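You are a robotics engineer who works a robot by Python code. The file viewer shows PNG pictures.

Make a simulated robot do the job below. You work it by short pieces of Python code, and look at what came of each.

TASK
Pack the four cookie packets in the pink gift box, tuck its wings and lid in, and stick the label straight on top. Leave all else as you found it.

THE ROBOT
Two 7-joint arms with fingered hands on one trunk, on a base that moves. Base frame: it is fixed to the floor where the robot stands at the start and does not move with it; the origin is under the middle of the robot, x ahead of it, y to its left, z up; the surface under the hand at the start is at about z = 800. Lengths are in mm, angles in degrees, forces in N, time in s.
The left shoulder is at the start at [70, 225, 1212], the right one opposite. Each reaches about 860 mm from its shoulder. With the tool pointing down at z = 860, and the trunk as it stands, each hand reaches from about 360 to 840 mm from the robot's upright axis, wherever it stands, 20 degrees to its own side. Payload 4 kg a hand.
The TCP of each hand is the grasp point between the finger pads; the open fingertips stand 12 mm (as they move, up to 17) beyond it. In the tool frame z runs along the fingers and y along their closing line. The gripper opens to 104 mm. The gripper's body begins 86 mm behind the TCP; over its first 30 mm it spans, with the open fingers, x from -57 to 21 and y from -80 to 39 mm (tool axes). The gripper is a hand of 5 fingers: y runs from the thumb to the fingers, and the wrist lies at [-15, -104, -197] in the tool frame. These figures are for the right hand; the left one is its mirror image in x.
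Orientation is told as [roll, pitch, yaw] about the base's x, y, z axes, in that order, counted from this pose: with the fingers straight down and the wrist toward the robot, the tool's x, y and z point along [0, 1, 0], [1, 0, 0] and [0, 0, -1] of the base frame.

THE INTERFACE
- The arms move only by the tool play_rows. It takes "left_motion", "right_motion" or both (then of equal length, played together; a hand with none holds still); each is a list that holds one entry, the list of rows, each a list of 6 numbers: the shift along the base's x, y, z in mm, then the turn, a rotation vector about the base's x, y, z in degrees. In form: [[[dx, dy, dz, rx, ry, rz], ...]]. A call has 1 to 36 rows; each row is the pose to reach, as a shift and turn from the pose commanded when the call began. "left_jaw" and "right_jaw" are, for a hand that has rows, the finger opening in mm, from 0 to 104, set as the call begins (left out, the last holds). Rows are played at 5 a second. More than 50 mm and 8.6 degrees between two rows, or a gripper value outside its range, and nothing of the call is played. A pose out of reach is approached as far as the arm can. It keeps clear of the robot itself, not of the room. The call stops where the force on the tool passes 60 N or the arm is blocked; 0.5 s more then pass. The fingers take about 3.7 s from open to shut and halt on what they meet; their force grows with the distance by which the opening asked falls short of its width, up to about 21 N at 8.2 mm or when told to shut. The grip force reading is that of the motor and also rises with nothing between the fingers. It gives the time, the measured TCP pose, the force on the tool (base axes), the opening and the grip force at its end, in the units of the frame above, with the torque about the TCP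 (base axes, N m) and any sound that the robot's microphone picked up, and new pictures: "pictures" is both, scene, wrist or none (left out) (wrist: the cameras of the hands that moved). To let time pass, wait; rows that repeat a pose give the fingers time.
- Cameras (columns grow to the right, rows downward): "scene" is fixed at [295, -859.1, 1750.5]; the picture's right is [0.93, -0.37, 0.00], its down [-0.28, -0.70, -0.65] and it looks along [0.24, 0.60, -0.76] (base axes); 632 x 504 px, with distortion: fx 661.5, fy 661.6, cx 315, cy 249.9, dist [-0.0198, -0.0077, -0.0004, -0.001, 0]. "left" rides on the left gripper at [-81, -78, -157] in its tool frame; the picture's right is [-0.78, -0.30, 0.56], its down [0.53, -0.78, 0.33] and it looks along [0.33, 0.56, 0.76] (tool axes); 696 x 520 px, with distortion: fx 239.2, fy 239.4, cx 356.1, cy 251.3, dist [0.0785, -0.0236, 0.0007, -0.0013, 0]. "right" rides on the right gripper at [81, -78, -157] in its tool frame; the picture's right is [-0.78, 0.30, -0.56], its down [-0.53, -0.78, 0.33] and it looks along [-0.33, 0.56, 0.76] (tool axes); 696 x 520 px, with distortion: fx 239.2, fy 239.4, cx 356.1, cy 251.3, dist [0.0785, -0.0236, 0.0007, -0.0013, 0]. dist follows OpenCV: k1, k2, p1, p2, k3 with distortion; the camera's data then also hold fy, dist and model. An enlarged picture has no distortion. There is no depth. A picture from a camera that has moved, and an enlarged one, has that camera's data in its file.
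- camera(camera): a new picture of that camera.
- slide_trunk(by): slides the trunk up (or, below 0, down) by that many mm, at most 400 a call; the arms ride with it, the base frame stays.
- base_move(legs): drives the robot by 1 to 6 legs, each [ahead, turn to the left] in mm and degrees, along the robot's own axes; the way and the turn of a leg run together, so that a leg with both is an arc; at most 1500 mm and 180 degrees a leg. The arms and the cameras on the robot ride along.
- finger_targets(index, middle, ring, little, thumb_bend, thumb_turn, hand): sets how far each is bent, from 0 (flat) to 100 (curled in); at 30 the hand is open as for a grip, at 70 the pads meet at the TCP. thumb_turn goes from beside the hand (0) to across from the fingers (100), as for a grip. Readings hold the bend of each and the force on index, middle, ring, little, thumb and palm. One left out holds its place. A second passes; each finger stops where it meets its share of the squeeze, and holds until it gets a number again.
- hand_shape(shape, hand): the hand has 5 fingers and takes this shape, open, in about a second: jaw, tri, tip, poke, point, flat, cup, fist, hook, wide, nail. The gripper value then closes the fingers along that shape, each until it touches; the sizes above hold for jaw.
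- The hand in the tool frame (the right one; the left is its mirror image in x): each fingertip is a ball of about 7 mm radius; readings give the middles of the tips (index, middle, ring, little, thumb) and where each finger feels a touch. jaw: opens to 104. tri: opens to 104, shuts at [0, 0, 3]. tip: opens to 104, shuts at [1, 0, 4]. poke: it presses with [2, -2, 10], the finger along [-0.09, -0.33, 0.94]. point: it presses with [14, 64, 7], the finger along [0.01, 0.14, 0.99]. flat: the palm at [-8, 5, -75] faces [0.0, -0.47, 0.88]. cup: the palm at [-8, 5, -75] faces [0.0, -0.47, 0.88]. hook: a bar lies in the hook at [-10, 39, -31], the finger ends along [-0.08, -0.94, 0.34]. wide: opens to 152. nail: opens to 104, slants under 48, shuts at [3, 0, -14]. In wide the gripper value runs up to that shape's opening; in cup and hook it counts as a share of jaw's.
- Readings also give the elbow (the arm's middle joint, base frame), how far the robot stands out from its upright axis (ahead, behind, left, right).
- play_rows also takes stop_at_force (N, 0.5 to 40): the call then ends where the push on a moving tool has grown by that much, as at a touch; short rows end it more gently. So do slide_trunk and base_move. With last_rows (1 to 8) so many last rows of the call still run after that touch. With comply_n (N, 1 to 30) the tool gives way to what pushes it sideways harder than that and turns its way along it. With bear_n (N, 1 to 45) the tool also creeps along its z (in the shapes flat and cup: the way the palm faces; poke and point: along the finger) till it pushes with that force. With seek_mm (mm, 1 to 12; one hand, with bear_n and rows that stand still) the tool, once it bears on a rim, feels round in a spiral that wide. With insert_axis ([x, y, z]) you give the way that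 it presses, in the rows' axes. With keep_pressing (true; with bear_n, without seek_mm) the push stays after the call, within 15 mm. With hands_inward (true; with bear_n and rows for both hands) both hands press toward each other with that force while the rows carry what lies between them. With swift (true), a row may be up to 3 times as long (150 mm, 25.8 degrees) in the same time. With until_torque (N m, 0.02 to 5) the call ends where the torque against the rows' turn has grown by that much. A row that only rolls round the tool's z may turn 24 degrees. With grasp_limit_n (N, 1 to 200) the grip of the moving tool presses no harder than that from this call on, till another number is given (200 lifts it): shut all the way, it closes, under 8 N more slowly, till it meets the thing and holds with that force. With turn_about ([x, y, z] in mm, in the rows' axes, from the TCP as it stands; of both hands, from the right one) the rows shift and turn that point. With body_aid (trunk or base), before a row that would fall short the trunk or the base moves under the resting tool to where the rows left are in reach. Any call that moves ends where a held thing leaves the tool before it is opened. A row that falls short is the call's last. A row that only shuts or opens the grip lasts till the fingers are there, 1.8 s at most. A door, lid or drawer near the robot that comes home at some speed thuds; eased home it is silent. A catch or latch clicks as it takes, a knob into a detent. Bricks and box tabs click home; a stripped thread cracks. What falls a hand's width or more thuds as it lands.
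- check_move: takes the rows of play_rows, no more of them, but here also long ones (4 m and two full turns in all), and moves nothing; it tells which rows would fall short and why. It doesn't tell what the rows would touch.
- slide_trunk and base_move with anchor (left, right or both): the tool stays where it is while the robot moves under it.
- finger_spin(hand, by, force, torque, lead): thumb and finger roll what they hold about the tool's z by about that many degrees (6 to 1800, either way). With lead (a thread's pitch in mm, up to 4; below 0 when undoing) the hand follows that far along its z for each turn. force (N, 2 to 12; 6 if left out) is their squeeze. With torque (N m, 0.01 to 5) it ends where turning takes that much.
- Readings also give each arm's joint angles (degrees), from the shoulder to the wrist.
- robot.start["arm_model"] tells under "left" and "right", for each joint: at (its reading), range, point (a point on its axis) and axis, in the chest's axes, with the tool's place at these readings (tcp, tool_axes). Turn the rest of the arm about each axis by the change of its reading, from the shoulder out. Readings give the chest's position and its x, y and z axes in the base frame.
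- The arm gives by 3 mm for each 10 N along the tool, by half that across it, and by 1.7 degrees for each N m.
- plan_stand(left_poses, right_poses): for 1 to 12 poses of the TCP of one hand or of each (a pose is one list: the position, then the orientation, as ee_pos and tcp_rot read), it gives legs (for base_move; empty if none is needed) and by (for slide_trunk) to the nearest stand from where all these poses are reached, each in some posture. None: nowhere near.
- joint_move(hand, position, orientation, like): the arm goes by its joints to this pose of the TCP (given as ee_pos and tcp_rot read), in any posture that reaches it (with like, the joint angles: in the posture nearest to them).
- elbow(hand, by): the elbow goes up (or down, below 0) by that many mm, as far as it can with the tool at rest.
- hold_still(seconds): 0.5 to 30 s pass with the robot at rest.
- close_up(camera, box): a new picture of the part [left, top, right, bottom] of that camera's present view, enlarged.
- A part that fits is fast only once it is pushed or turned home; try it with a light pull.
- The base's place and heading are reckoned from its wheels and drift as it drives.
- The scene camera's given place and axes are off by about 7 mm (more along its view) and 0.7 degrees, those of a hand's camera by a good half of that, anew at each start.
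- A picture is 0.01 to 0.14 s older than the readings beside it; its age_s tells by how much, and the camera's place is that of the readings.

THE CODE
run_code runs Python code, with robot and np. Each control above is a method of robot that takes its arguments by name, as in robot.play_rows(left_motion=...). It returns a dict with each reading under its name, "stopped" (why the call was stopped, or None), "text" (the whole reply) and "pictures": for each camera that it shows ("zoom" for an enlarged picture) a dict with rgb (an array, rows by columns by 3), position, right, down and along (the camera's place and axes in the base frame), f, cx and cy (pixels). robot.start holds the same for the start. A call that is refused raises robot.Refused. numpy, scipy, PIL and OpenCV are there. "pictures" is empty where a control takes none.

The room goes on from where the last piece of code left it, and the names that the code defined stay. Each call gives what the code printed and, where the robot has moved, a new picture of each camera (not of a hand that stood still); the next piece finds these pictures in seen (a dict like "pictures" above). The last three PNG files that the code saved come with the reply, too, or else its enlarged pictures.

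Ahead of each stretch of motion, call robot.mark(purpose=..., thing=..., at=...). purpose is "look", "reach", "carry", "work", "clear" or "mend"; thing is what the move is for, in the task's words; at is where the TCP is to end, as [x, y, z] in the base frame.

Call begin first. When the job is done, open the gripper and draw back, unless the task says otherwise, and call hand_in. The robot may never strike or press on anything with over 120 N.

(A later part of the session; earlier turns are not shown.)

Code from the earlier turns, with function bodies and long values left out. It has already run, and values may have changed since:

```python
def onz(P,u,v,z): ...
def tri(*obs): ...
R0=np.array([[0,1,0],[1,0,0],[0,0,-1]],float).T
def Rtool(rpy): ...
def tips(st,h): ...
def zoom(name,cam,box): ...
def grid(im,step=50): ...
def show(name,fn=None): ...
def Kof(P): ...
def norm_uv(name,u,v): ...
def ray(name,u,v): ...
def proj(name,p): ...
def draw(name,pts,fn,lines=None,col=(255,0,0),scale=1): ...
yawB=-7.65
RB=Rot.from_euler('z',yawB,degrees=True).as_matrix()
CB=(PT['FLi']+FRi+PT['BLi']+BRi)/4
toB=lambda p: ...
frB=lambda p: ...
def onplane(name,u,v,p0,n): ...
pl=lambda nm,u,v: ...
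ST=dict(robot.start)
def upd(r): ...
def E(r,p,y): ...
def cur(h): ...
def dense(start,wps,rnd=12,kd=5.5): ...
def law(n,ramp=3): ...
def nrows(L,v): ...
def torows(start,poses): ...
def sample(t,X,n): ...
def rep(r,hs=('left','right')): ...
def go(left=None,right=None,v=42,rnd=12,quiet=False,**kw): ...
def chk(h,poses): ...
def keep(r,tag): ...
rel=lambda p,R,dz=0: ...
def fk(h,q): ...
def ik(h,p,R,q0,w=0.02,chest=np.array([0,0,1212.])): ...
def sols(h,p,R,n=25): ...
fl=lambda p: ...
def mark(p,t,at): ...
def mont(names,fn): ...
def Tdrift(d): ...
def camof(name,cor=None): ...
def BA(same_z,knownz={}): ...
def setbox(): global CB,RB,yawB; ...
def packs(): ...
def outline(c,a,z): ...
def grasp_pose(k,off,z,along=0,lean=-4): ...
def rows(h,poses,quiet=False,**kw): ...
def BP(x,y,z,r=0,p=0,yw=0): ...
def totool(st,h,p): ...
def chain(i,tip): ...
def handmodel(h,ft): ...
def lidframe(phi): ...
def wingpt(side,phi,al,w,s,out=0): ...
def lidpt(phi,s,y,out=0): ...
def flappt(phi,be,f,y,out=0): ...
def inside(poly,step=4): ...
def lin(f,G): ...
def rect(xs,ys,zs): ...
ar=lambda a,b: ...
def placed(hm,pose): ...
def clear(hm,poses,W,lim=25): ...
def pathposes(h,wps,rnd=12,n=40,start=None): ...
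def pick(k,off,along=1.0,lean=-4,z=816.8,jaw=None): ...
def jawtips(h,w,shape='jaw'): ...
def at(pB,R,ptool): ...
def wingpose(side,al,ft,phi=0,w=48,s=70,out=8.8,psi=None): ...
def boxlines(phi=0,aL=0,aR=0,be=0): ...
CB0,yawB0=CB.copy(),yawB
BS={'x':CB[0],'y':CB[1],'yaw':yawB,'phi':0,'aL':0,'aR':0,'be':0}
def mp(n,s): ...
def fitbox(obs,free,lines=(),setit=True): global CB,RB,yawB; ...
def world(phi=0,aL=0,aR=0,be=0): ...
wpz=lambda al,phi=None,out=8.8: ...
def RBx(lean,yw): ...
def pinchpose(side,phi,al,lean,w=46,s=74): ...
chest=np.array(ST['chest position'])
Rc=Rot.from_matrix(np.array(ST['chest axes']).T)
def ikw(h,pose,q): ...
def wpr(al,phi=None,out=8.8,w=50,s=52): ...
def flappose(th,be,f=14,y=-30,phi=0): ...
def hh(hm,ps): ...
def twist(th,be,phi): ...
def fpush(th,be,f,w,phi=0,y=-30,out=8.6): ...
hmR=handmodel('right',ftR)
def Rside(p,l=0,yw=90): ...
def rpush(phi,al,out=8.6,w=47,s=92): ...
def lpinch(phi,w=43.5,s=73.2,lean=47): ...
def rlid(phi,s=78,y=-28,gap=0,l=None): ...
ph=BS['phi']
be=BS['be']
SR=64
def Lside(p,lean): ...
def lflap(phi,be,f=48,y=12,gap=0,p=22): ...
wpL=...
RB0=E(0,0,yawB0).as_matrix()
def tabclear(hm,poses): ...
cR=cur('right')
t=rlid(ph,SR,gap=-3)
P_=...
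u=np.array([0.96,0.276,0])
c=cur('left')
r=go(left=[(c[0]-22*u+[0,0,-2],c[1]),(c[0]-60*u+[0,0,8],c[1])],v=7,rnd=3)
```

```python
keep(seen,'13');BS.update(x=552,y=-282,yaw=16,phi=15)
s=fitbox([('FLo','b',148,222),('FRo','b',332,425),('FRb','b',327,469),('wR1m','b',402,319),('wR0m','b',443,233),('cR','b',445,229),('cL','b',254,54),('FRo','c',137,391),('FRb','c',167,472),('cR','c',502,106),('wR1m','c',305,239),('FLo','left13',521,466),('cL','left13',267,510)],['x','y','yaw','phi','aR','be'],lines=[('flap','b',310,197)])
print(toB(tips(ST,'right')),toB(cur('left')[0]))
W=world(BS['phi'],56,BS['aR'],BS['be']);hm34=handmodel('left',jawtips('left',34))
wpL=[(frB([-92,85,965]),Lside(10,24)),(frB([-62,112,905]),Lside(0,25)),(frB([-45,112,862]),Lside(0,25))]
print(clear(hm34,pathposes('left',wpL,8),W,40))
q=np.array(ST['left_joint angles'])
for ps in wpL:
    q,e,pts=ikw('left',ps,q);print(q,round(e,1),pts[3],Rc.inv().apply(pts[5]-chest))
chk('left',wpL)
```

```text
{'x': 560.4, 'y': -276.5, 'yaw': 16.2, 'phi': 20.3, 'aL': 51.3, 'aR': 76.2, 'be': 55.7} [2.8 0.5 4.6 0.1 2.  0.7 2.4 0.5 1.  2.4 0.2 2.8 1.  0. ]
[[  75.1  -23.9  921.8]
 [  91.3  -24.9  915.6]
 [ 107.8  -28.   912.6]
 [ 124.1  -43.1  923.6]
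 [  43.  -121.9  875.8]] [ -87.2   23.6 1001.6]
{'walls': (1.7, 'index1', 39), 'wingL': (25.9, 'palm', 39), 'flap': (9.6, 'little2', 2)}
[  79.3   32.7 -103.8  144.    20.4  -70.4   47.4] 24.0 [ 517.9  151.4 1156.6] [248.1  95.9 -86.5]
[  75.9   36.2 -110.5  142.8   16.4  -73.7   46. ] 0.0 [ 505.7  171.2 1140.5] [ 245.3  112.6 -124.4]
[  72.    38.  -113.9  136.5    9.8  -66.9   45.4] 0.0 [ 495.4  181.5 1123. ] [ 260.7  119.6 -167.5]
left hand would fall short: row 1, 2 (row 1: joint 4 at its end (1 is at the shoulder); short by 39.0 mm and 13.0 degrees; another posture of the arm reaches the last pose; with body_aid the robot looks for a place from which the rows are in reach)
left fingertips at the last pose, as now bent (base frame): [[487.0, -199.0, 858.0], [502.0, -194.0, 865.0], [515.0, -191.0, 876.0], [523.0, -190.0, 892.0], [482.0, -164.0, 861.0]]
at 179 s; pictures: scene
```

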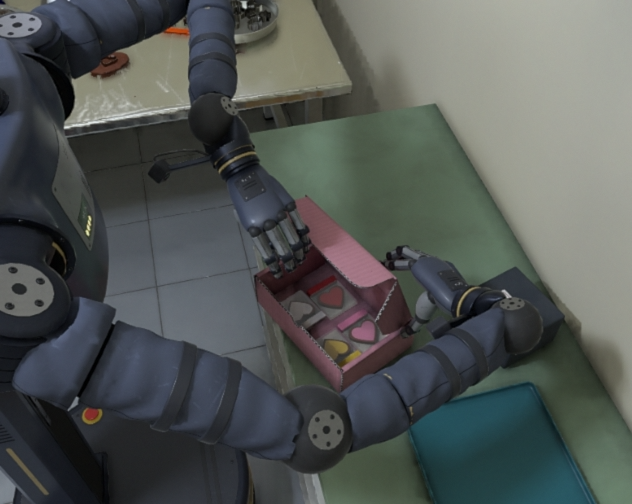

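```python
for lean in (10,14,18):
    wpL=[(frB([-92,40,955]),Lside(14,lean)),(frB([-75,80,912]),Lside(4,lean)),(frB([-56,111,897]),Lside(0,lean)),(frB([-48,112,863]),Lside(0,lean))]
    print(lean,clear(hm34,pathposes('left',wpL,8)[2:],W,40));chk('left',wpL)
c=cur('right')
wpR=[(c[0]+[4,-14,10],c[1]),(c[0]+[50,-28,50],c[1])]
chk('right',wpR);print(clear(hmR,pathposes('right',wpR,8)[5:],W,40))
```

```text
10 {'walls': (4.6, 'index1', 37), 'wingL': (2.5, 'palm', 37), 'flap': (1.1, 'palm', 21)}
every row is in reach
left fingertips at the last pose, as now bent (base frame): [[483.0, -200.0, 860.0], [499.0, -195.0, 863.0], [514.0, -191.0, 870.0], [526.0, -189.0, 884.0], [478.0, -165.0, 862.0]]
14 {'walls': (3.2, 'index1', 37), 'wingL': (9.4, 'palm', 37), 'flap': (6.9, 'palm', 22)}
every row is in reach
left fingertips at the last pose, as now bent (base frame): [[483.0, -200.0, 860.0], [499.0, -195.0, 864.0], [514.0, -191.0, 872.0], [525.0, -190.0, 887.0], [479.0, -165.0, 862.0]]
18 {'walls': (1.9, 'index1', 37), 'wingL': (16.5, 'palm', 37), 'flap': (9.2, 'little2', 1)}
every row is in reach
left fingertips at the last pose, as now bent (base frame): [[483.0, -200.0, 859.0], [499.0, -195.0, 864.0], [513.0, -191.0, 873.0], [523.0, -190.0, 889.0], [479.0, -165.0, 862.0]]
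every row is in reach
right fingertips at the last pose, as now bent (base frame): [[687.0, -306.0, 972.0], [703.0, -303.0, 967.0], [720.0, -301.0, 964.0], [741.0, -311.0, 974.0], [686.0, -410.0, 927.0]]
{'walls': (9.2, 'thumb2', 0), 'lid': (12.6, 'index2', 0), 'wingR': (12.8, 'thumb2', 0)}
at 182 s; pictures: scene
```

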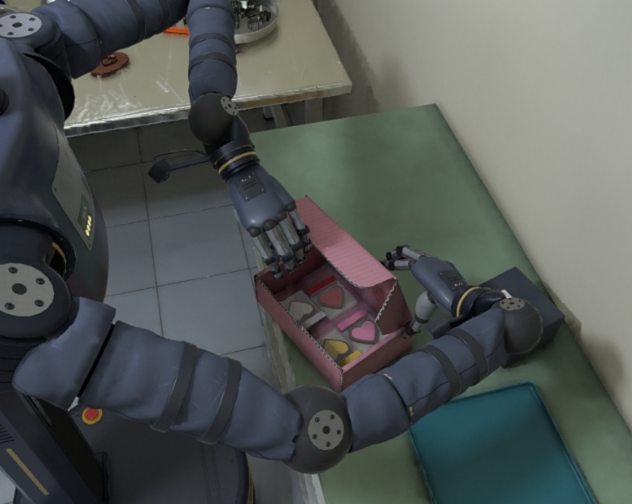

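```python
def setB(x,y,yw):
    global CB,yawB,RB
    CB=np.array([x,y,0.]);yawB=yw;RB=E(0,0,yw).as_matrix()
ftR=np.array([[6,58.6,3],[-11,58.8,4.2],[-28,60,0.5],[-42.5,57,-19],[0,-59.3,2]]);hmR=handmodel('right',ftR)
def rA(phi,s=128,gap=0,yt=-111,p=None,l=None,yw=90):
    l=np.interp(phi,[20,40,50,58],[24,12,5,0]) if l is None else l;p=np.interp(phi,[40,50,58],[40,38,34.5]) if p is None else p
    pp,R=at(lidpt(phi,s,-20,8.6),Rside(p,l,yw),ftR[0]);e,n=lidframe(phi)
    P=toB(placed(hmR,(pp,R)));Q=P-lidpt(phi,0,0);m=(np.abs(P[:,1])<100)&(Q@e<146)&~np.char.startswith(hmR[1],'thumb')
    d=(Q@(-n)-hmR[0][:,3]-1.3)[m].min();pp=pp+RB@(n*(d-gap))
    th=toB(pp+(R.as_matrix()@R0)@ftR[4]);return pp+RB[:,1]*(yt-th[1]),R
wpL=[(frB([-92,40,955]),Lside(14,18)),(frB([-78,80,912]),Lside(4,18)),(frB([-58,111,896]),Lside(0,18)),(frB([-45,112,880]),Lside(0,18)),(frB([-44,112,864]),Lside(0,18))]
print(clear(hm34,pathposes('left',wpL,8)[2:],W,40))
old=(CB[0],CB[1],yawB);TB=(606,-254,0.)
setB(*TB)
wait=rA(20,gap=22,yt=-152);W2=world(20,55,76,56)
print(clear(hmR,[wait],W2,40))
for a in (20,30,40,50,58):
    ps=rA(a);th=toB(ps[0]+(ps[1].as_matrix()@R0)@ftR[4]);e,n=lidframe(a);print(a,th,(th-lidpt(a,0,0))@n,(th-lidpt(a,0,0))@e,clear(hmR,[ps],world(a,92,94,56),15))
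Lt=(frB([-44,112,864]),Lside(0,18))
c=cur('right');wpR=[(c[0]+[3,-14,10],c[1]),wait];chk('right',wpR+[rA(a) for a in (20,40,58)])
setB(*old);print(clear(hmR,pathposes('right',wpR,8)[5:],W,40))
mark('mend','pink gift box',wpL[-1][0])
r=go(left=wpL,right=wpR,left_jaw=36,rnd=8,v=24);print(toB(tips(ST,'left')))
```

```text
{'walls': (6.1, 'index1', 37), 'wingL': (13.3, 'palm', 37), 'flap': (9.2, 'little2', 1)}
{'lid': (22.0, 'index2', 0), 'wingR': (32.6, 'thumb2', 0), 'flap': (26.4, 'index2', 0)}
20 [  13.1 -111.   926.2] 39.19626986660041 69.86817442926628 {'lid': (0.1, 'index2', 0), 'wingR': (0.1, 'thumb2', 0), 'flap': (8.3, 'index2', 0)}
30 [  -0.2 -111.   916. ] 43.13491171956046 73.34387987867774 {'lid': (0.1, 'index2', 0), 'wingR': (0.3, 'thumb2', 0), 'flap': (8.8, 'index2', 0)}
40 [ -11.6 -111.   903. ] 46.821506282997916 77.08586445130653 {'lid': (0.1, 'index2', 0), 'wingR': (0.6, 'thumb2', 0), 'flap': (9.3, 'index2', 0)}
50 [ -19.  -111.   890.8] 46.77241074669761 81.90317305374926 {'walls': (8.1, 'thumb2', 0), 'lid': (0.0, 'index2', 0), 'wingR': (0.7, 'thumb2', 0), 'flap': (9.7, 'index2', 0)}
58 [ -24.2 -111.   883.2] 44.153640039536796 87.96079671746415 {'walls': (0.6, 'thumb2', 0), 'lid': (0.0, 'index2', 0), 'wingR': (0.2, 'thumb2', 0), 'flap': (10.2, 'index2', 0)}
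every row is in reach
right fingertips at the last pose, as now bent (base frame): [[574.0, -268.0, 949.0], [591.0, -267.0, 950.0], [608.0, -267.0, 952.0], [623.0, -281.0, 967.0], [580.0, -363.0, 886.0]]
{'walls': (11.8, 'thumb2', 0), 'lid': (12.6, 'index2', 0), 'wingR': (14.4, 'thumb2', 0)}
t 187.4 stopped: None
  left [486.6, -180.4, 865.0] [18.0, 0.1, -74.0] F [-0.7, 0.5, -1.0] w 34.9 g 0.1 ff [0.1, 0.0, 0.0, 0.0, 0.0, 0.0] q [73.4, 41.5, -110.6, 135.9, 19.0, -59.5, 42.9]
  right [654.7, -361.5, 971.2] [29.6, -36.1, 71.6] F [0.0, 0.4, -1.2] w 97.0 g 0.0 ff [0.1, 0.0, 0.0, 0.1, 0.1, 0.0] q [57.1, 26.9, -49.4, 51.5, -49.0, 88.9, 113.2]
  > left joints allow a turn about the tool's z of: [50.0, -120.0]
  > right joints allow a turn about the tool's z of: [50.0, -30.0]
[[-48.9  87.5 859.6]
 [-32.3  87.9 864.3]
 [-17.5  87.1 873.5]
 [ -7.6  86.3 890. ]
 [-42.6 138.9 861.7]]
at 188 s; pictures: scene, right, left
```

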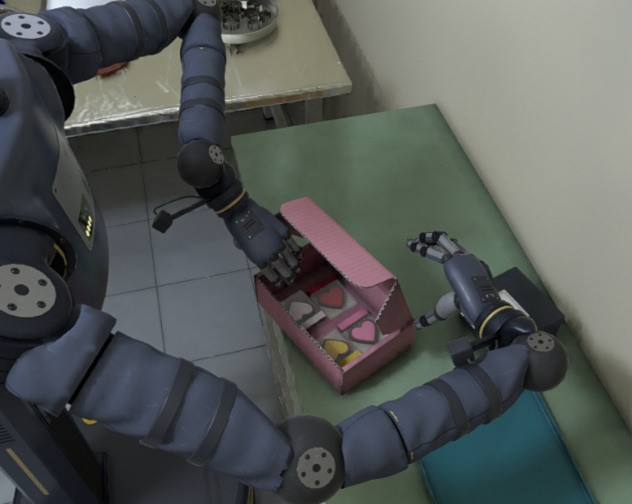

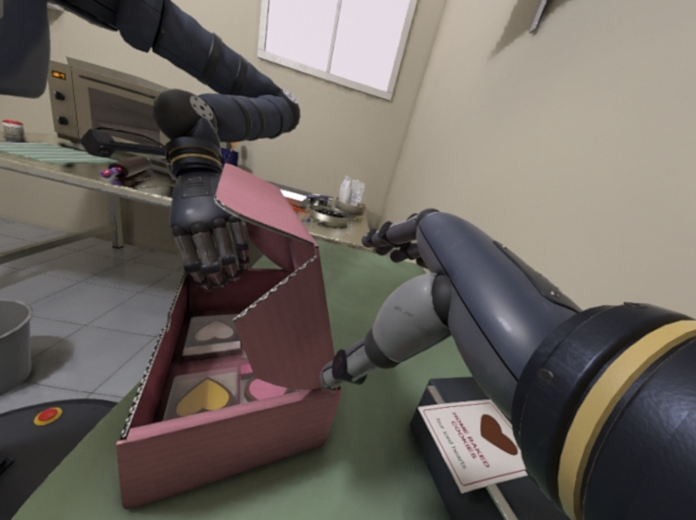

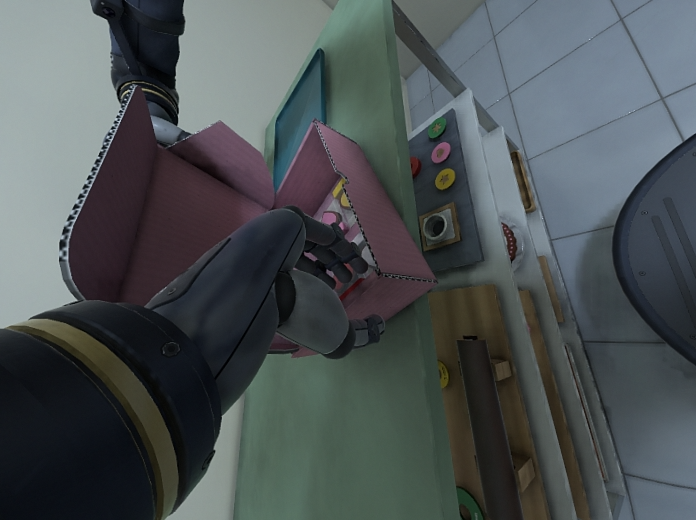

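```python
r=upd(robot.play_rows(left_motion=[[[0,0,-1.5,0,0,0],[0,0,-3,0,0,0],[0,0,-3,0,0,0]]],left_jaw=0,grasp_limit_n=16));rep(r,['left'])
if r['left_finger forces'][4]<8: r=upd(robot.play_rows(left_motion=[[[0]*6]*2]));rep(r,['left'])
assert r['left_finger forces'][4]>8
c=cur('left');dR=E(0,0,TB[2]-yawB);pB=toB(c[0]);tgt=(E(0,0,TB[2]).apply(pB)+[TB[0],TB[1],0],dR*c[1])
mark('mend','pink gift box',tgt[0])
r=go(left=[tgt],v=14);print(r['right_finger forces'])
zoom('b','scene',[260,160,450,385]);show('b','c.png');zoom('c','right',[130,120,460,450]);show('c','b.png')
```

```text
t 190.7 stopped: None
  left [486.6, -181.6, 862.4] [18.0, 0.0, -74.0] F [0.5, -0.4, 0.6] w 6.4 g 0.0 ff [1.6, 0.1, 0.1, 0.0, 0.8, 0.0] q [72.9, 41.4, -110.7, 135.6, 18.4, -59.3, 43.0]
  > left_touch: [[-7.3, 3.4, 5.0], -, -, -, [0.5, -5.7, 2.6]]
  > left joints allow a turn about the tool's z of: [50.0, -120.0]
t 191.5 stopped: None
  left [486.3, -181.5, 862.3] [18.0, 0.0, -74.1] F [-0.6, 0.6, 0.9] w 3.2 g 15.9 ff [9.0, 2.9, 3.2, 0.0, 15.2, 0.0] q [73.0, 41.5, -110.8, 135.6, 18.5, -59.3, 42.9]
  > left_mean force: [-0.07, 0.05, 0.45]
  > left_touch: [[-6.3, 2.7, 3.7], [11.2, 2.1, 4.1], [27.1, 1.7, 1.3], -, [0.2, -7.3, 2.8]]
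  > right_mean force: [0.05, 0.21, 0.04]
  > left joints allow a turn about the tool's z of: [50.0, -120.0]
t 194.1 stopped: None
  left [561.3, -141.3, 864.1] [17.9, -0.2, -89.9] F [0.1, -0.1, 1.1] w 2.8 g 16.0 ff [10.3, 2.9, 2.7, 0.0, 15.5, 0.0] q [91.5, 48.5, -124.6, 122.6, 42.0, -25.4, 13.2]
  > left_touch: [[-7.3, 3.5, 4.3], [11.1, 2.2, 3.8], [28.1, 1.4, 0.6], -, [0.4, -7.1, 3.0]]
  > left joints allow a turn about the tool's z of: [10.0, -150.0]
[0.0, 0.0, 0.0, 0.0, 0.0, 0.0]
at 195 s; pictures: scene, left, c.png, b.png
```

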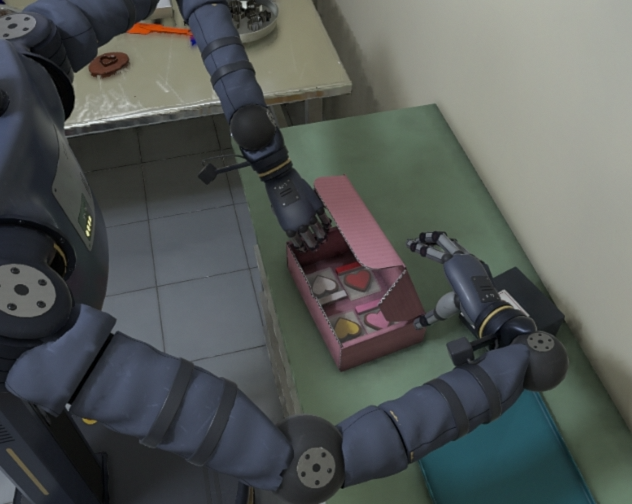

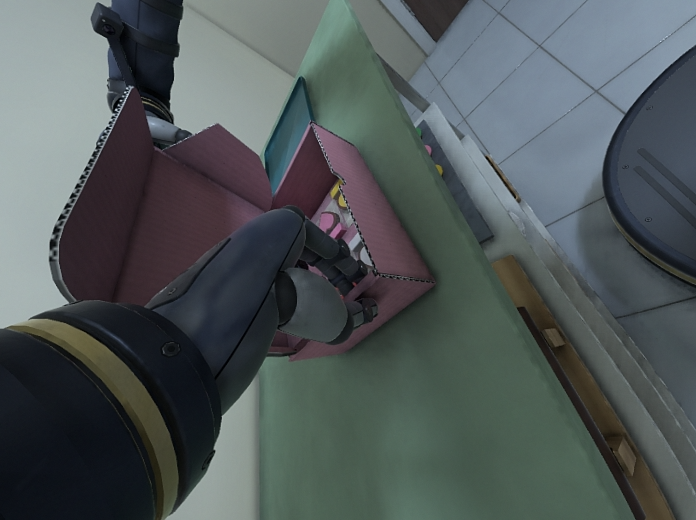

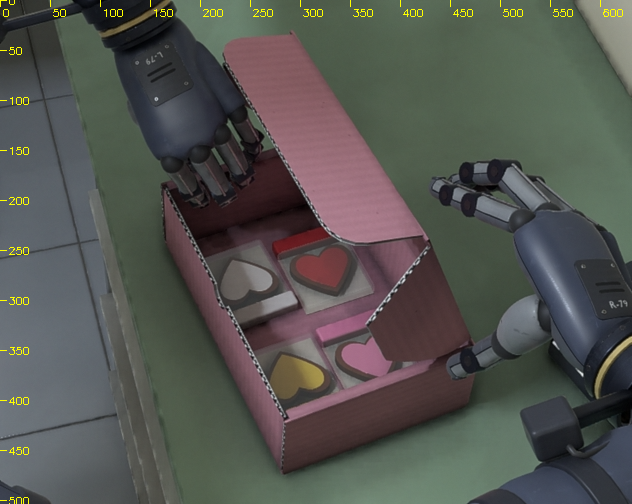

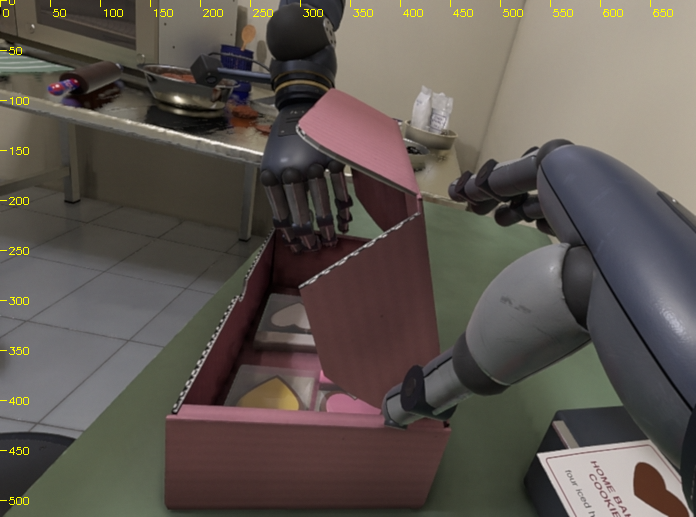

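```python
keep(seen,'14');BS.update(x=606,y=-254,yaw=0)
s=fitbox([('FLo','b',162,186),('FRo','b',286,424),('FRb','b',283,474),('BRb','b',469,406),('wR1m','b',368,325),('wR0m','b',427,241),('cR','b',429,238),('cL','b',293,32),('FRo','c',167,415),('FRb','c',166,507),('cR','c',421,198),('wR1m','c',301,288),('BRo','c',450,429)],['x','y','yaw','phi','aR','be'],lines=[('flap','b',275,145)])
ph=BS['phi'];be=BS['be'];W=world(ph,56,BS['aR'],be)
ftLs=jawtips('left',22);hmL=handmodel('left',ftLs)
def lpush(phi,al,gap=0,w=46,s=88,p=45,lean=None):
    lean=18+0.2*(phi-20) if lean is None else lean
    R=E(0,0,yawB+12)*E(0,-lean,0)*E(0,0,-90)*E(0,-p,0)
    pp,R=at(wingpt(1,phi,al,w,s,8.6),R,ftLs[0]);o=wingpt(1,phi,al,0,0);m_=wingpt(1,phi,al,0,0,1)-o;d_=wingpt(1,phi,al,1,0)-o
    Q=toB(placed(hmL,(pp,R)))-o;m=(Q@d_<62)
    d=(Q@m_-hmL[0][:,3]-1.3)[m].min()
    return pp-RB@(m_*(d-gap)),R
print(toB(cur('left')[0]))
wpL=[(frB([-48,113,893]),Lside(0,18)),(frB([-58,150,905]),Lside(22,18)),(frB([-25,195,925]),lpush(ph,56)[1]),lpush(ph,50,gap=12)]
for al in (48,60): print(clear(hmL,pathposes('left',wpL,8)[4:],world(ph,al,76,be),30))
for a,al in [(ph,56),(ph,75),(ph,95),(30,95),(38,95)]: print(toB(lpush(a,al)[0]),clear(hmL,[lpush(a,al)],world(a,al,94,be),20))
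chk('left',wpL+[lpush(ph,95),lpush(38,95)])
```

```text
{'x': 607.6, 'y': -251.3, 'yaw': 1.1, 'phi': 20.0, 'aL': 51.3, 'aR': 75.7, 'be': 57.7} [3.2 2.3 1.  3.3 0.8 3.4 1.  3.4 1.4 2.8 1.  0.5 1.3 0. ]
[-44.2 110.8 864.1]
{'walls': (8.7, 'index2', 0), 'wingL': (6.4, 'index1', 31), 'flap': (16.3, 'little0', 2)}
{'walls': (8.7, 'index2', 0), 'wingL': (5.3, 'little1', 12), 'flap': (16.3, 'little0', 2)}
[ 18.3 155.5 937.8] {'wingL': (0.1, 'index1', 0)}
[  9.6 142.7 934.6] {'lid': (19.3, 'ring1', 0), 'wingL': (0.1, 'index1', 0)}
[  4.9 131.3 932.8] {'lid': (11.6, 'ring1', 0), 'wingL': (0.1, 'middle1', 0)}
[ -5.3 131.7 919.3] {'lid': (10.0, 'ring1', 0), 'wingL': (0.2, 'middle1', 0)}
[-11.6 132.  907.2] {'lid': (9.2, 'ring1', 0), 'wingL': (0.0, 'middle1', 0)}
every row is in reach
left fingertips at the last pose, as now bent (base frame): [[591.0, -128.0, 906.0], [604.0, -125.0, 913.0], [619.0, -120.0, 920.0], [628.0, -106.0, 932.0], [597.0, -112.0, 896.0]]
at 198 s; pictures: scene
```

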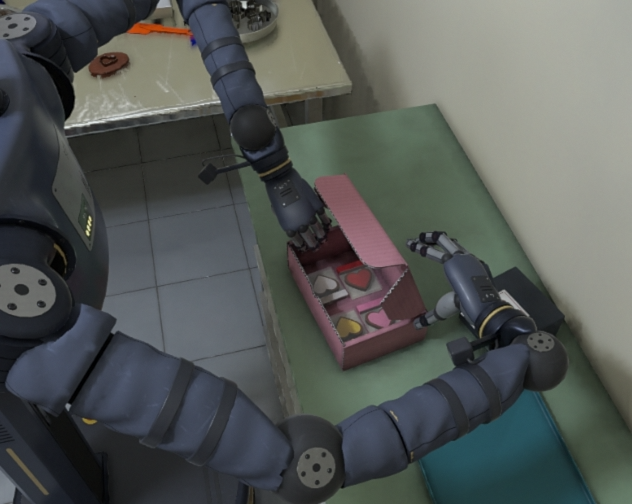

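```python
ftLs=jawtips('left',50);hmL=handmodel('left',ftLs)
lp=lambda *a,**k:lpush(*a,p=52,**k)
wpL=[(frB([-48,113,895]),Lside(0,18)),(frB([-66,155,903]),Lside(25,18)),(frB([-35,208,915]),lp(ph,56)[1]),lp(ph,48,gap=12)]
for al in (46,60): print(clear(hmL,pathposes('left',wpL,8)[4:],world(ph,al,76,be),30))
for a,al in [(ph,56),(ph,95),(38,95)]: print(toB(lp(a,al)[0]),clear(hmL,[lp(a,al)],world(a,al,94,be),20))
chk('left',wpL+[lp(ph,95),lp(38,95)])
mark('reach','left wing of the pink gift box',wpL[-1][0])
c=cur('left');t,X=dense(c,wpL,8);rw=torows(c,sample(t,X,nrows(t[-1],30)))
r=upd(robot.play_rows(left_motion=[[[0,0,-1,0,0,0],[0,0,-1,0,0,0]]+rw],left_jaw=50));rep(r);print(toB(tips(ST,'left')))
zoom('b','scene',[260,160,450,385]);show('b','c.png');zoom('c','right',[130,120,460,450]);zoom('a','left',[250,100,640,480]);mont(['c','a'],'b.png')
```

```text
{'walls': (15.8, 'index2', 0), 'wingL': (5.8, 'index2', 32), 'flap': (15.5, 'little0', 1)}
{'walls': (15.8, 'index2', 0), 'wingL': (12.9, 'little2', 14), 'flap': (15.5, 'little0', 1)}
[ 20.2 162.3 925.2] {'wingL': (0.2, 'index2', 0)}
[  7.7 134.5 920.6] {'lid': (10.9, 'ring2', 0), 'wingL': (0.2, 'middle1', 0)}
[ -8.1 135.4 895.4] {'lid': (10.2, 'ring1', 0), 'wingL': (0.1, 'middle1', 0)}
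every row is in reach
left fingertips at the last pose, as now bent (base frame): [[594.0, -125.0, 896.0], [608.0, -122.0, 902.0], [622.0, -116.0, 909.0], [631.0, -101.0, 920.0], [600.0, -110.0, 884.0]]
t 203.7 stopped: None
  left [637.6, -74.8, 928.4] [27.7, -48.4, -98.8] F [-0.1, 0.1, -0.9] w 48.3 g 0.0 ff [0.1, 0.1, 0.0, 0.0, 0.0, 0.1] q [78.4, 64.1, -120.2, 96.2, 33.9, 47.8, 14.6]
  right [654.7, -361.4, 971.0] [29.6, -36.1, 71.6] F [0.9, 0.2, 0.1] w 97.0 g 0.0 ff [0.0, 0.1, 0.1, 0.0, 0.1, 0.0] q [56.3, 26.2, -46.9, 51.4, -51.2, 89.7, 113.8]
  > left joints allow a turn about the tool's z of: [220.0, -110.0]
[[ 25.  151.6 948.9]
 [ 41.1 154.9 953.1]
 [ 55.2 159.9 962.4]
 [ 65.7 169.1 974.6]
 [ 37.4 194.9 902.2]]
at 205 s; pictures: scene, left, c.png, b.png
```

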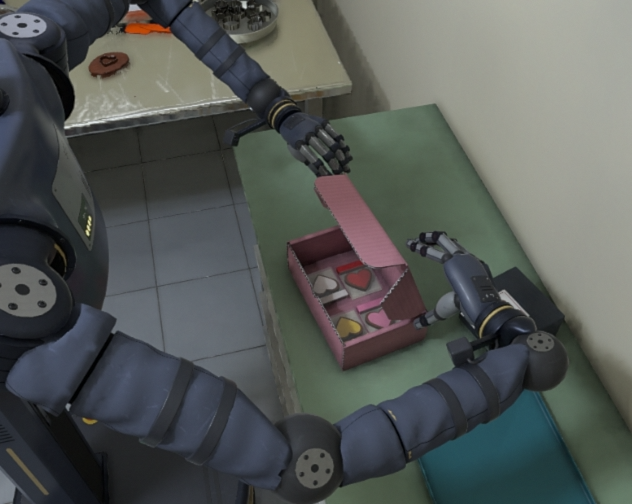

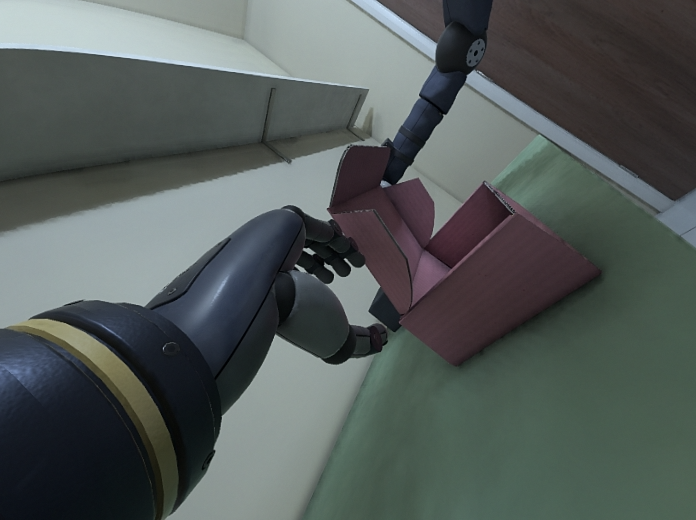

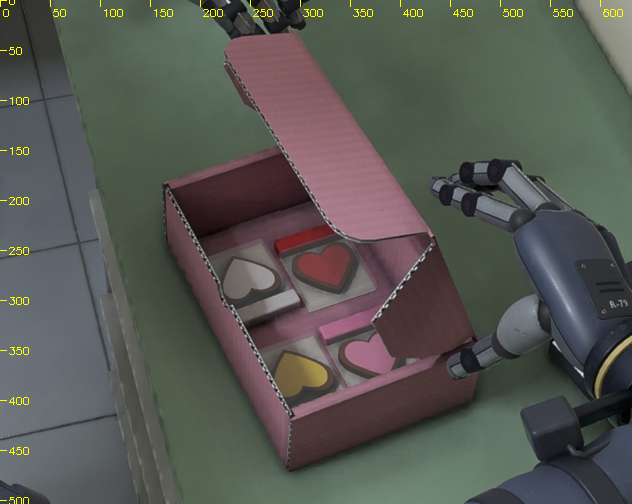

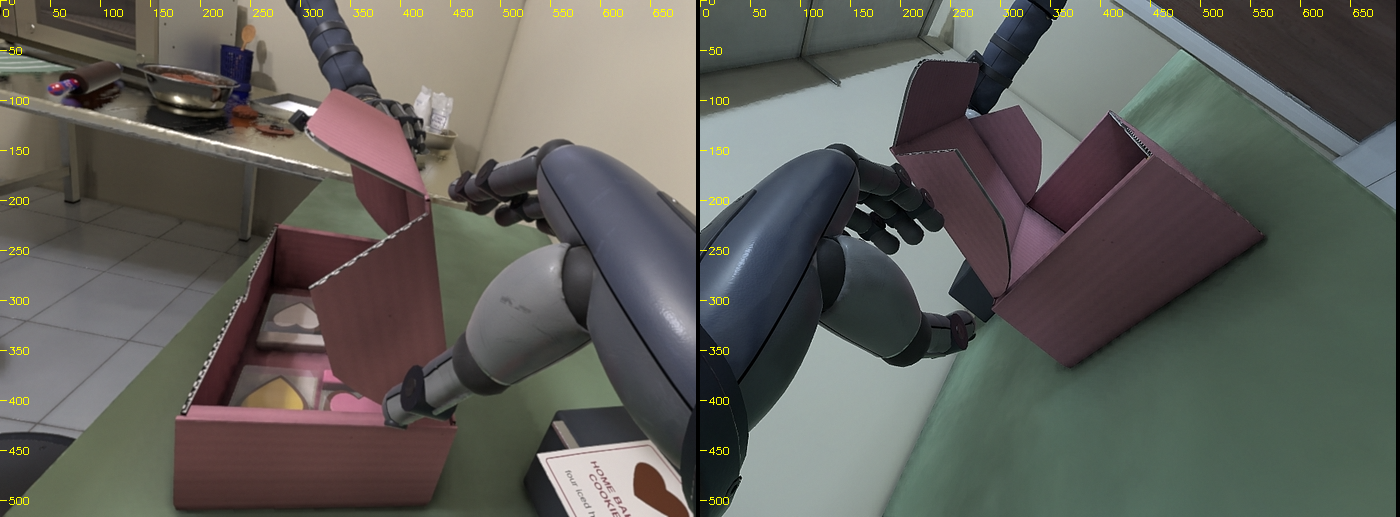

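```python
s=fitbox([('FLo','b',164,184),('FRo','b',294,420),('FRb','b',289,471),('BRb','b',471,403),('wR1m','b',374,321),('wR0m','b',433,239),('cR','b',435,236),('cL','b',296,33),('FRo','c',176,418),('FRb','c',175,508),('cR','c',429,200),('wR1m','c',310,288),('BRo','c',456,427),('cL','a',192,149),('wL1m','a',258,150),('wL2m','a',300,214),('FLo','a',453,155),('BLo','a',291,310),('FRo','a',411,111)],['x','y','yaw','phi','aL','aR','be'],lines=[('flap','b',278,145)])
ph=BS['phi'];be=BS['be']
mark('work','wings of the pink gift box',rA(ph)[0])
r=go(left=[lp(ph,56),lp(ph,75),lp(ph,96)],right=[rA(ph,gap=12,yt=-128),rA(ph,gap=5,yt=-116),rA(ph,gap=1,yt=-109.5)],v=12,rnd=3)
print(toB(tips(ST,'left'))[:2],toB(tips(ST,'right'))[[0,4]])
def look(ph,aL=94,aR=94,b=None):
    zoom('b','scene',[250,165,450,390]);draw('b',None,'a.png',boxlines(ph,aL,aR,be if b is None else b));show('b','c.png');zoom('c','right',[130,120,460,450]);zoom('a','left',[250,100,640,480]);mont(['c','a'],'b.png')
look(ph)
```

```text
{'x': 610.1, 'y': -250.9, 'yaw': 2.0, 'phi': 20.0, 'aL': 64.7, 'aR': 76.6, 'be': 59.4} [1.7 2.1 2.2 1.7 0.3 2.7 1.  5.4 0.9 2.8 1.4 0.9 1.4 1.9 0.1 3.  1.9 0.8 2.  0. ]
t 207.8 stopped: None
  left [613.0, -118.1, 919.0] [27.8, -48.4, -97.7] F [0.0, 1.3, -0.5] w 50.5 g 0.1 ff [0.9, 0.0, 0.0, 0.1, 0.1, 0.0] q [72.8, 62.7, -115.7, 103.0, 40.0, 39.8, 5.1]
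  right [642.4, -315.8, 961.9] [30.2, -35.9, 72.9] F [0.6, -0.8, -0.8] w 97.8 g 0.1 ff [0.1, 0.1, 0.0, 0.1, 1.3, 0.0] q [53.9, 24.4, -48.5, 57.3, -52.0, 84.9, 116.2]
  > left_touch: [[-9.5, 32.9, 11.7], -, -, -, -]
  > right_touch: [-, -, -, -, [-2.0, -54.6, 3.9]]
  > left joints allow a turn about the tool's z of: [210.0, -110.0]
  > right joints allow a turn about the tool's z of: [50.0, -30.0]
[[ -1.  107.9 939.9]
 [ 15.3 111.6 943.7]] [[  38.8  -20.8  995.4]
 [  14.2 -111.2  925.7]]
at 208 s; pictures: scene, right, left, a.png, c.png, b.png
```

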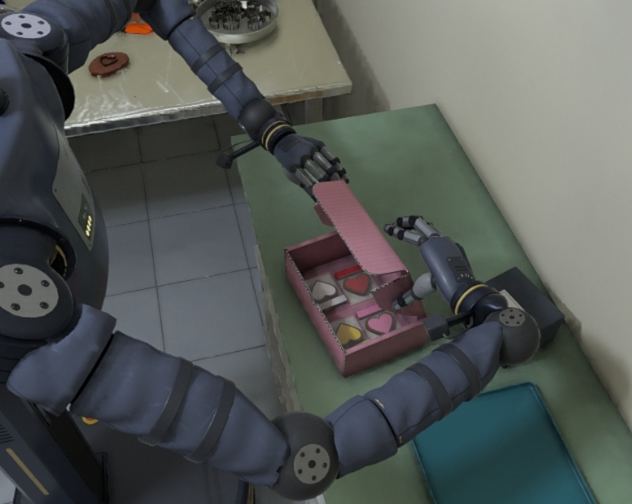

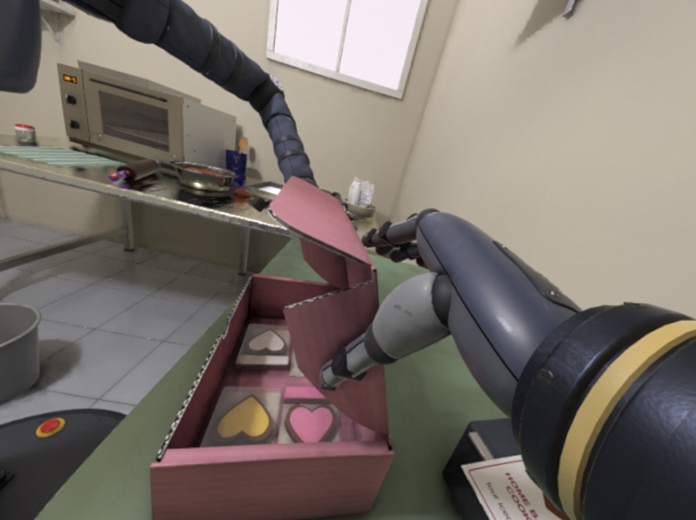

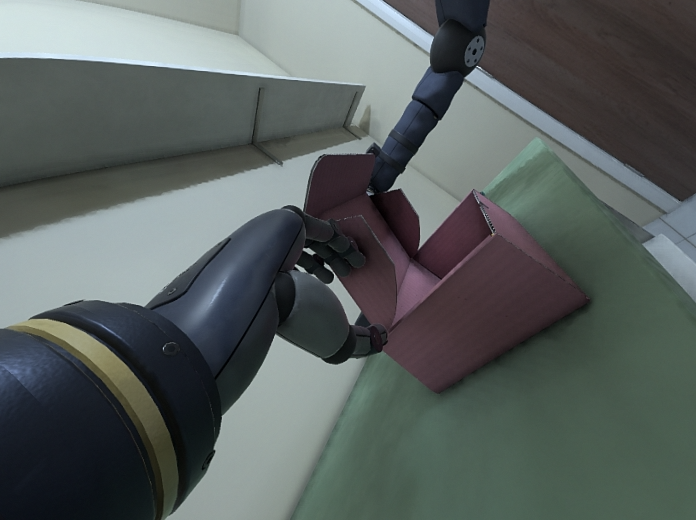

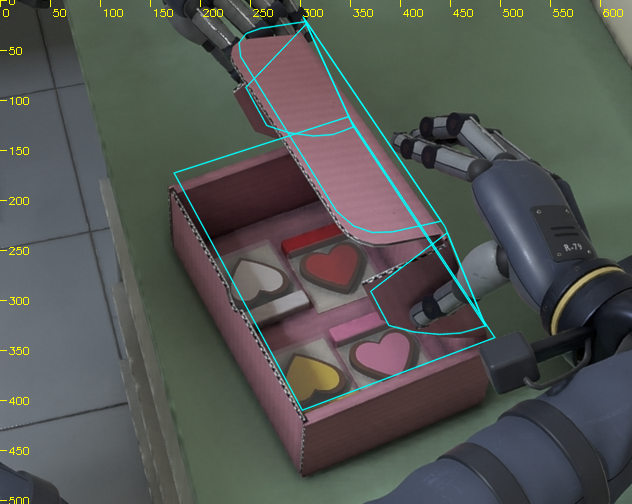

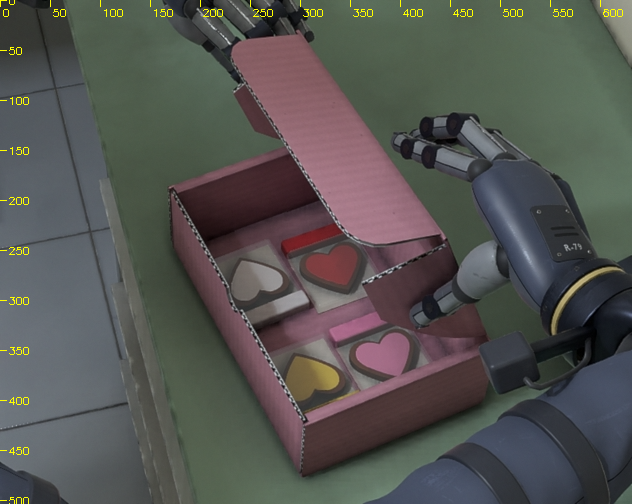

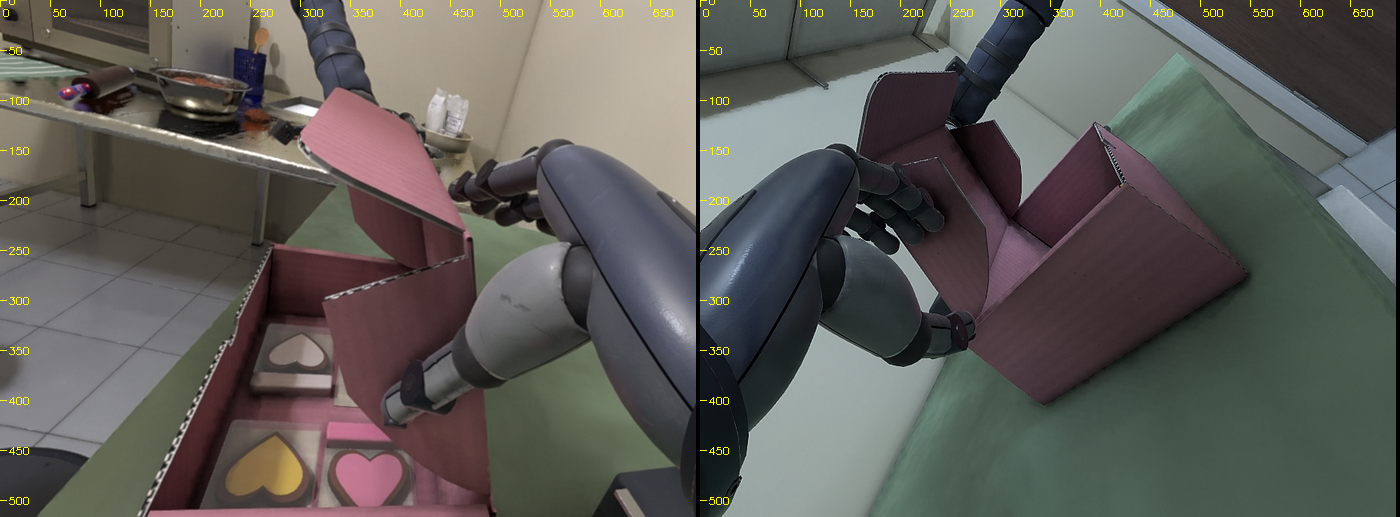

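```python
s=fitbox([('FLo','b',169,188),('FRo','b',305,424),('FRb','b',303,476),('wR1m','b',364,284),('wR0m','b',445,243),('cR','b',447,239),('cL','b',303,33),('wL1m','b',235,90),('cR','c',471,234),('wR1m','c',324,300),('BRo','c',495,502),('wL1m','a',236,158),('wL2m','a',287,230),('FLo','a',427,186),('FRo','a',396,123)],['x','y','yaw','phi','aL','aR','be'],lines=[('flap','b',290,155)])
print(toB(tips(ST,'left'))[:2],toB(tips(ST,'right'))[[0,4]],toB(cur('left')[0]+Rtool(ST['left_tcp_rot'])@np.array([-9.5,32.9,11.7])))
```

```text
{'x': 603.7, 'y': -260.8, 'yaw': 3.3, 'phi': 20.1, 'aL': 85.7, 'aR': 109.1, 'be': 60.2} [2.2 0.8 1.9 0.3 1.7 1.4 6.1 0.8 0.5 1.6 8.3 0.6 3.2 1.6 2.5 0. ]
[[  8.4 117.4 939.9]
 [ 24.9 120.7 943.7]] [[  45.3  -12.2  995.4]
 [  18.6 -102.   925.7]] [  8.3 110.2 933.8]
at 208 s; pictures: none, as the robot has not moved
```

```python
ph=BS['phi']
r=go(left=[lp(ph,96)],right=[rA(ph,gap=0,yt=-103)],v=5,rnd=3)
print(toB(tips(ST,'left'))[:2],toB(tips(ST,'right'))[[0,4]])
look(ph,96,105)
```

```text
t 209.7 stopped: None
  left [603.0, -125.3, 921.9] [28.3, -48.5, -96.5] F [-0.2, 0.3, -0.1] w 49.9 g 0.1 ff [1.1, 0.0, 0.1, 0.0, 0.0, 0.0] q [70.3, 63.5, -113.3, 106.3, 43.2, 37.0, 0.3]
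  right [636.6, -316.5, 961.8] [30.1, -35.6, 74.3] F [0.3, -1.0, -0.8] w 96.1 g 0.1 ff [0.0, 0.0, 0.0, 0.1, 0.8, 0.0] q [53.9, 24.7, -48.7, 57.7, -51.8, 86.1, 116.1]
  > left_touch: [[-10.2, 34.1, 11.4], -, -, -, -]
  > right_touch: [-, -, -, -, [-1.1, -53.0, 5.0]]
  > left joints allow a turn about the tool's z of: [210.0, -110.0]
  > right joints allow a turn about the tool's z of: [50.0, -30.0]
[[ -0.6 110.1 941.4]
 [ 14.9 114.4 946.7]] [[  38.4  -12.1  995.1]
 [  12.9 -102.9  926.6]]
at 211 s; pictures: scene, right, left, a.png, c.png, b.png
```

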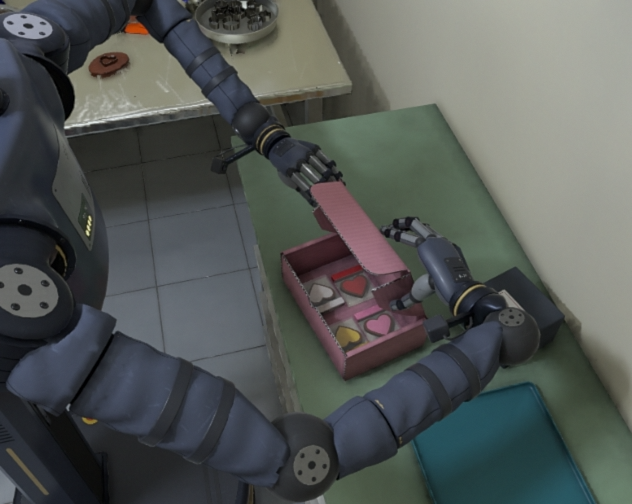

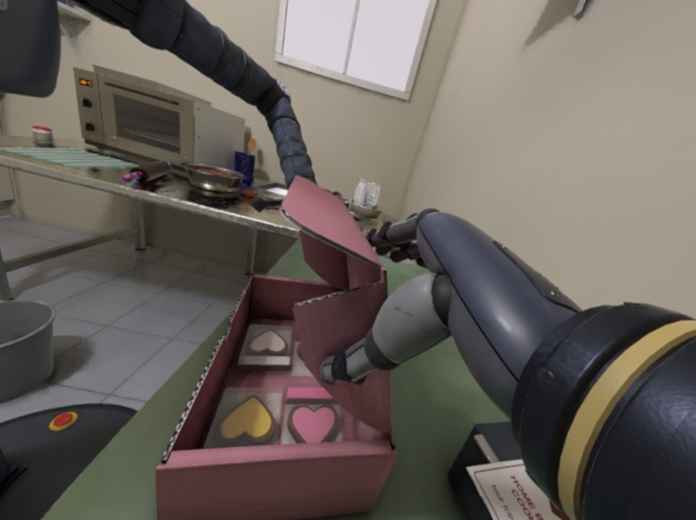

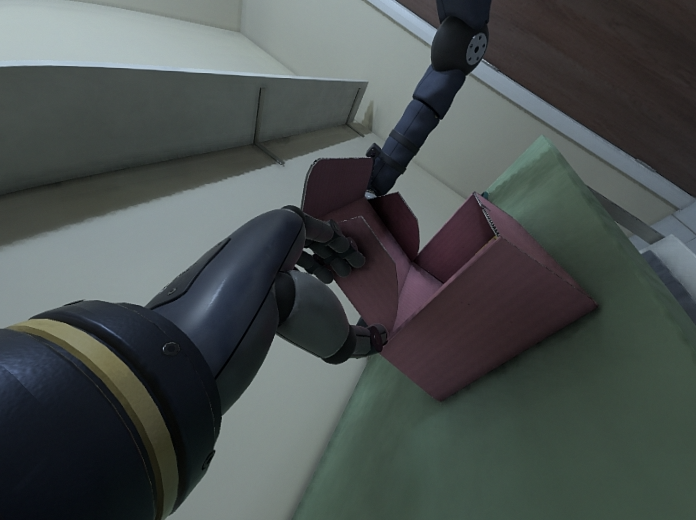

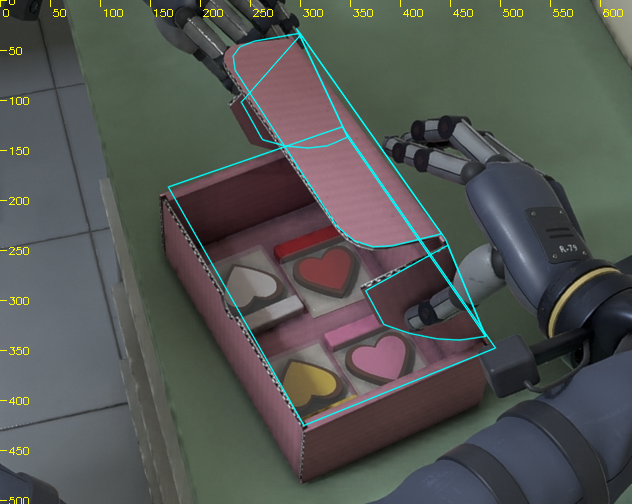

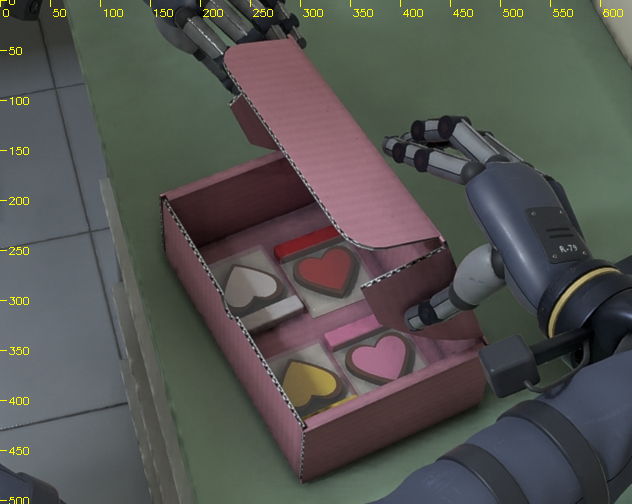

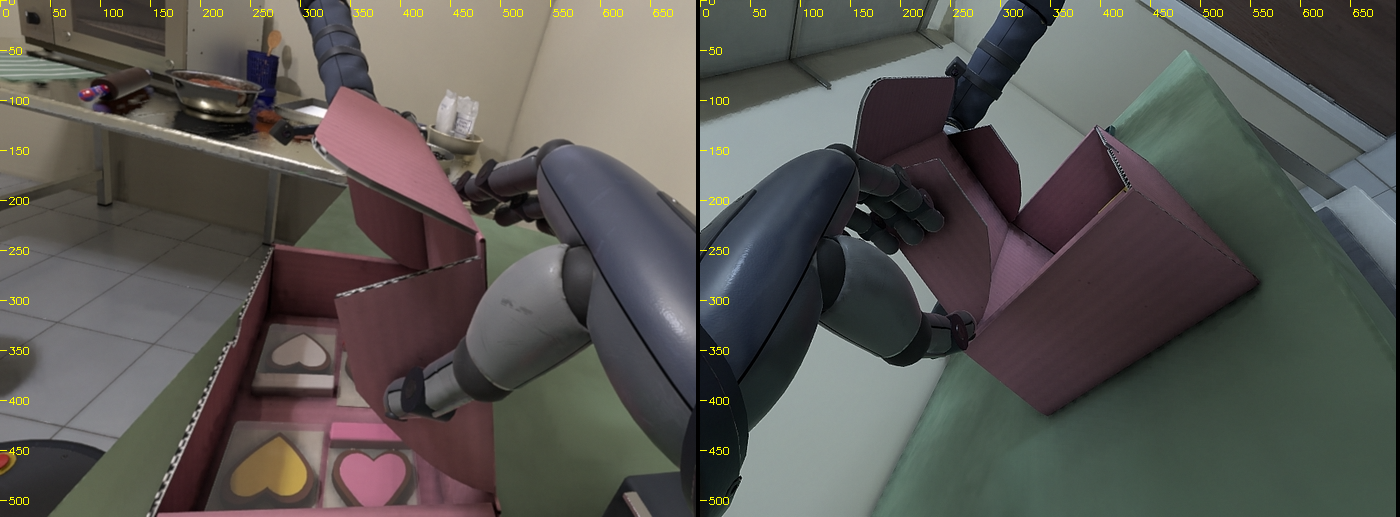

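```python
zoom('b1','scene',[270,175,390,285]);zoom('b2','scene',[330,265,440,385]);zoom('c1','right',[140,160,420,520]);zoom('a1','left',[290,140,610,410])
mont(['b1','b2'],'a.png');mont(['c1','a1'],'b.png')
zoom('a2','left',[355,245,455,350]);zoom('c2','right',[290,230,390,310]);mont(['a2','c2'],'c.png')
```

```text
at 216 s; pictures: a.png, b.png, c.png
```

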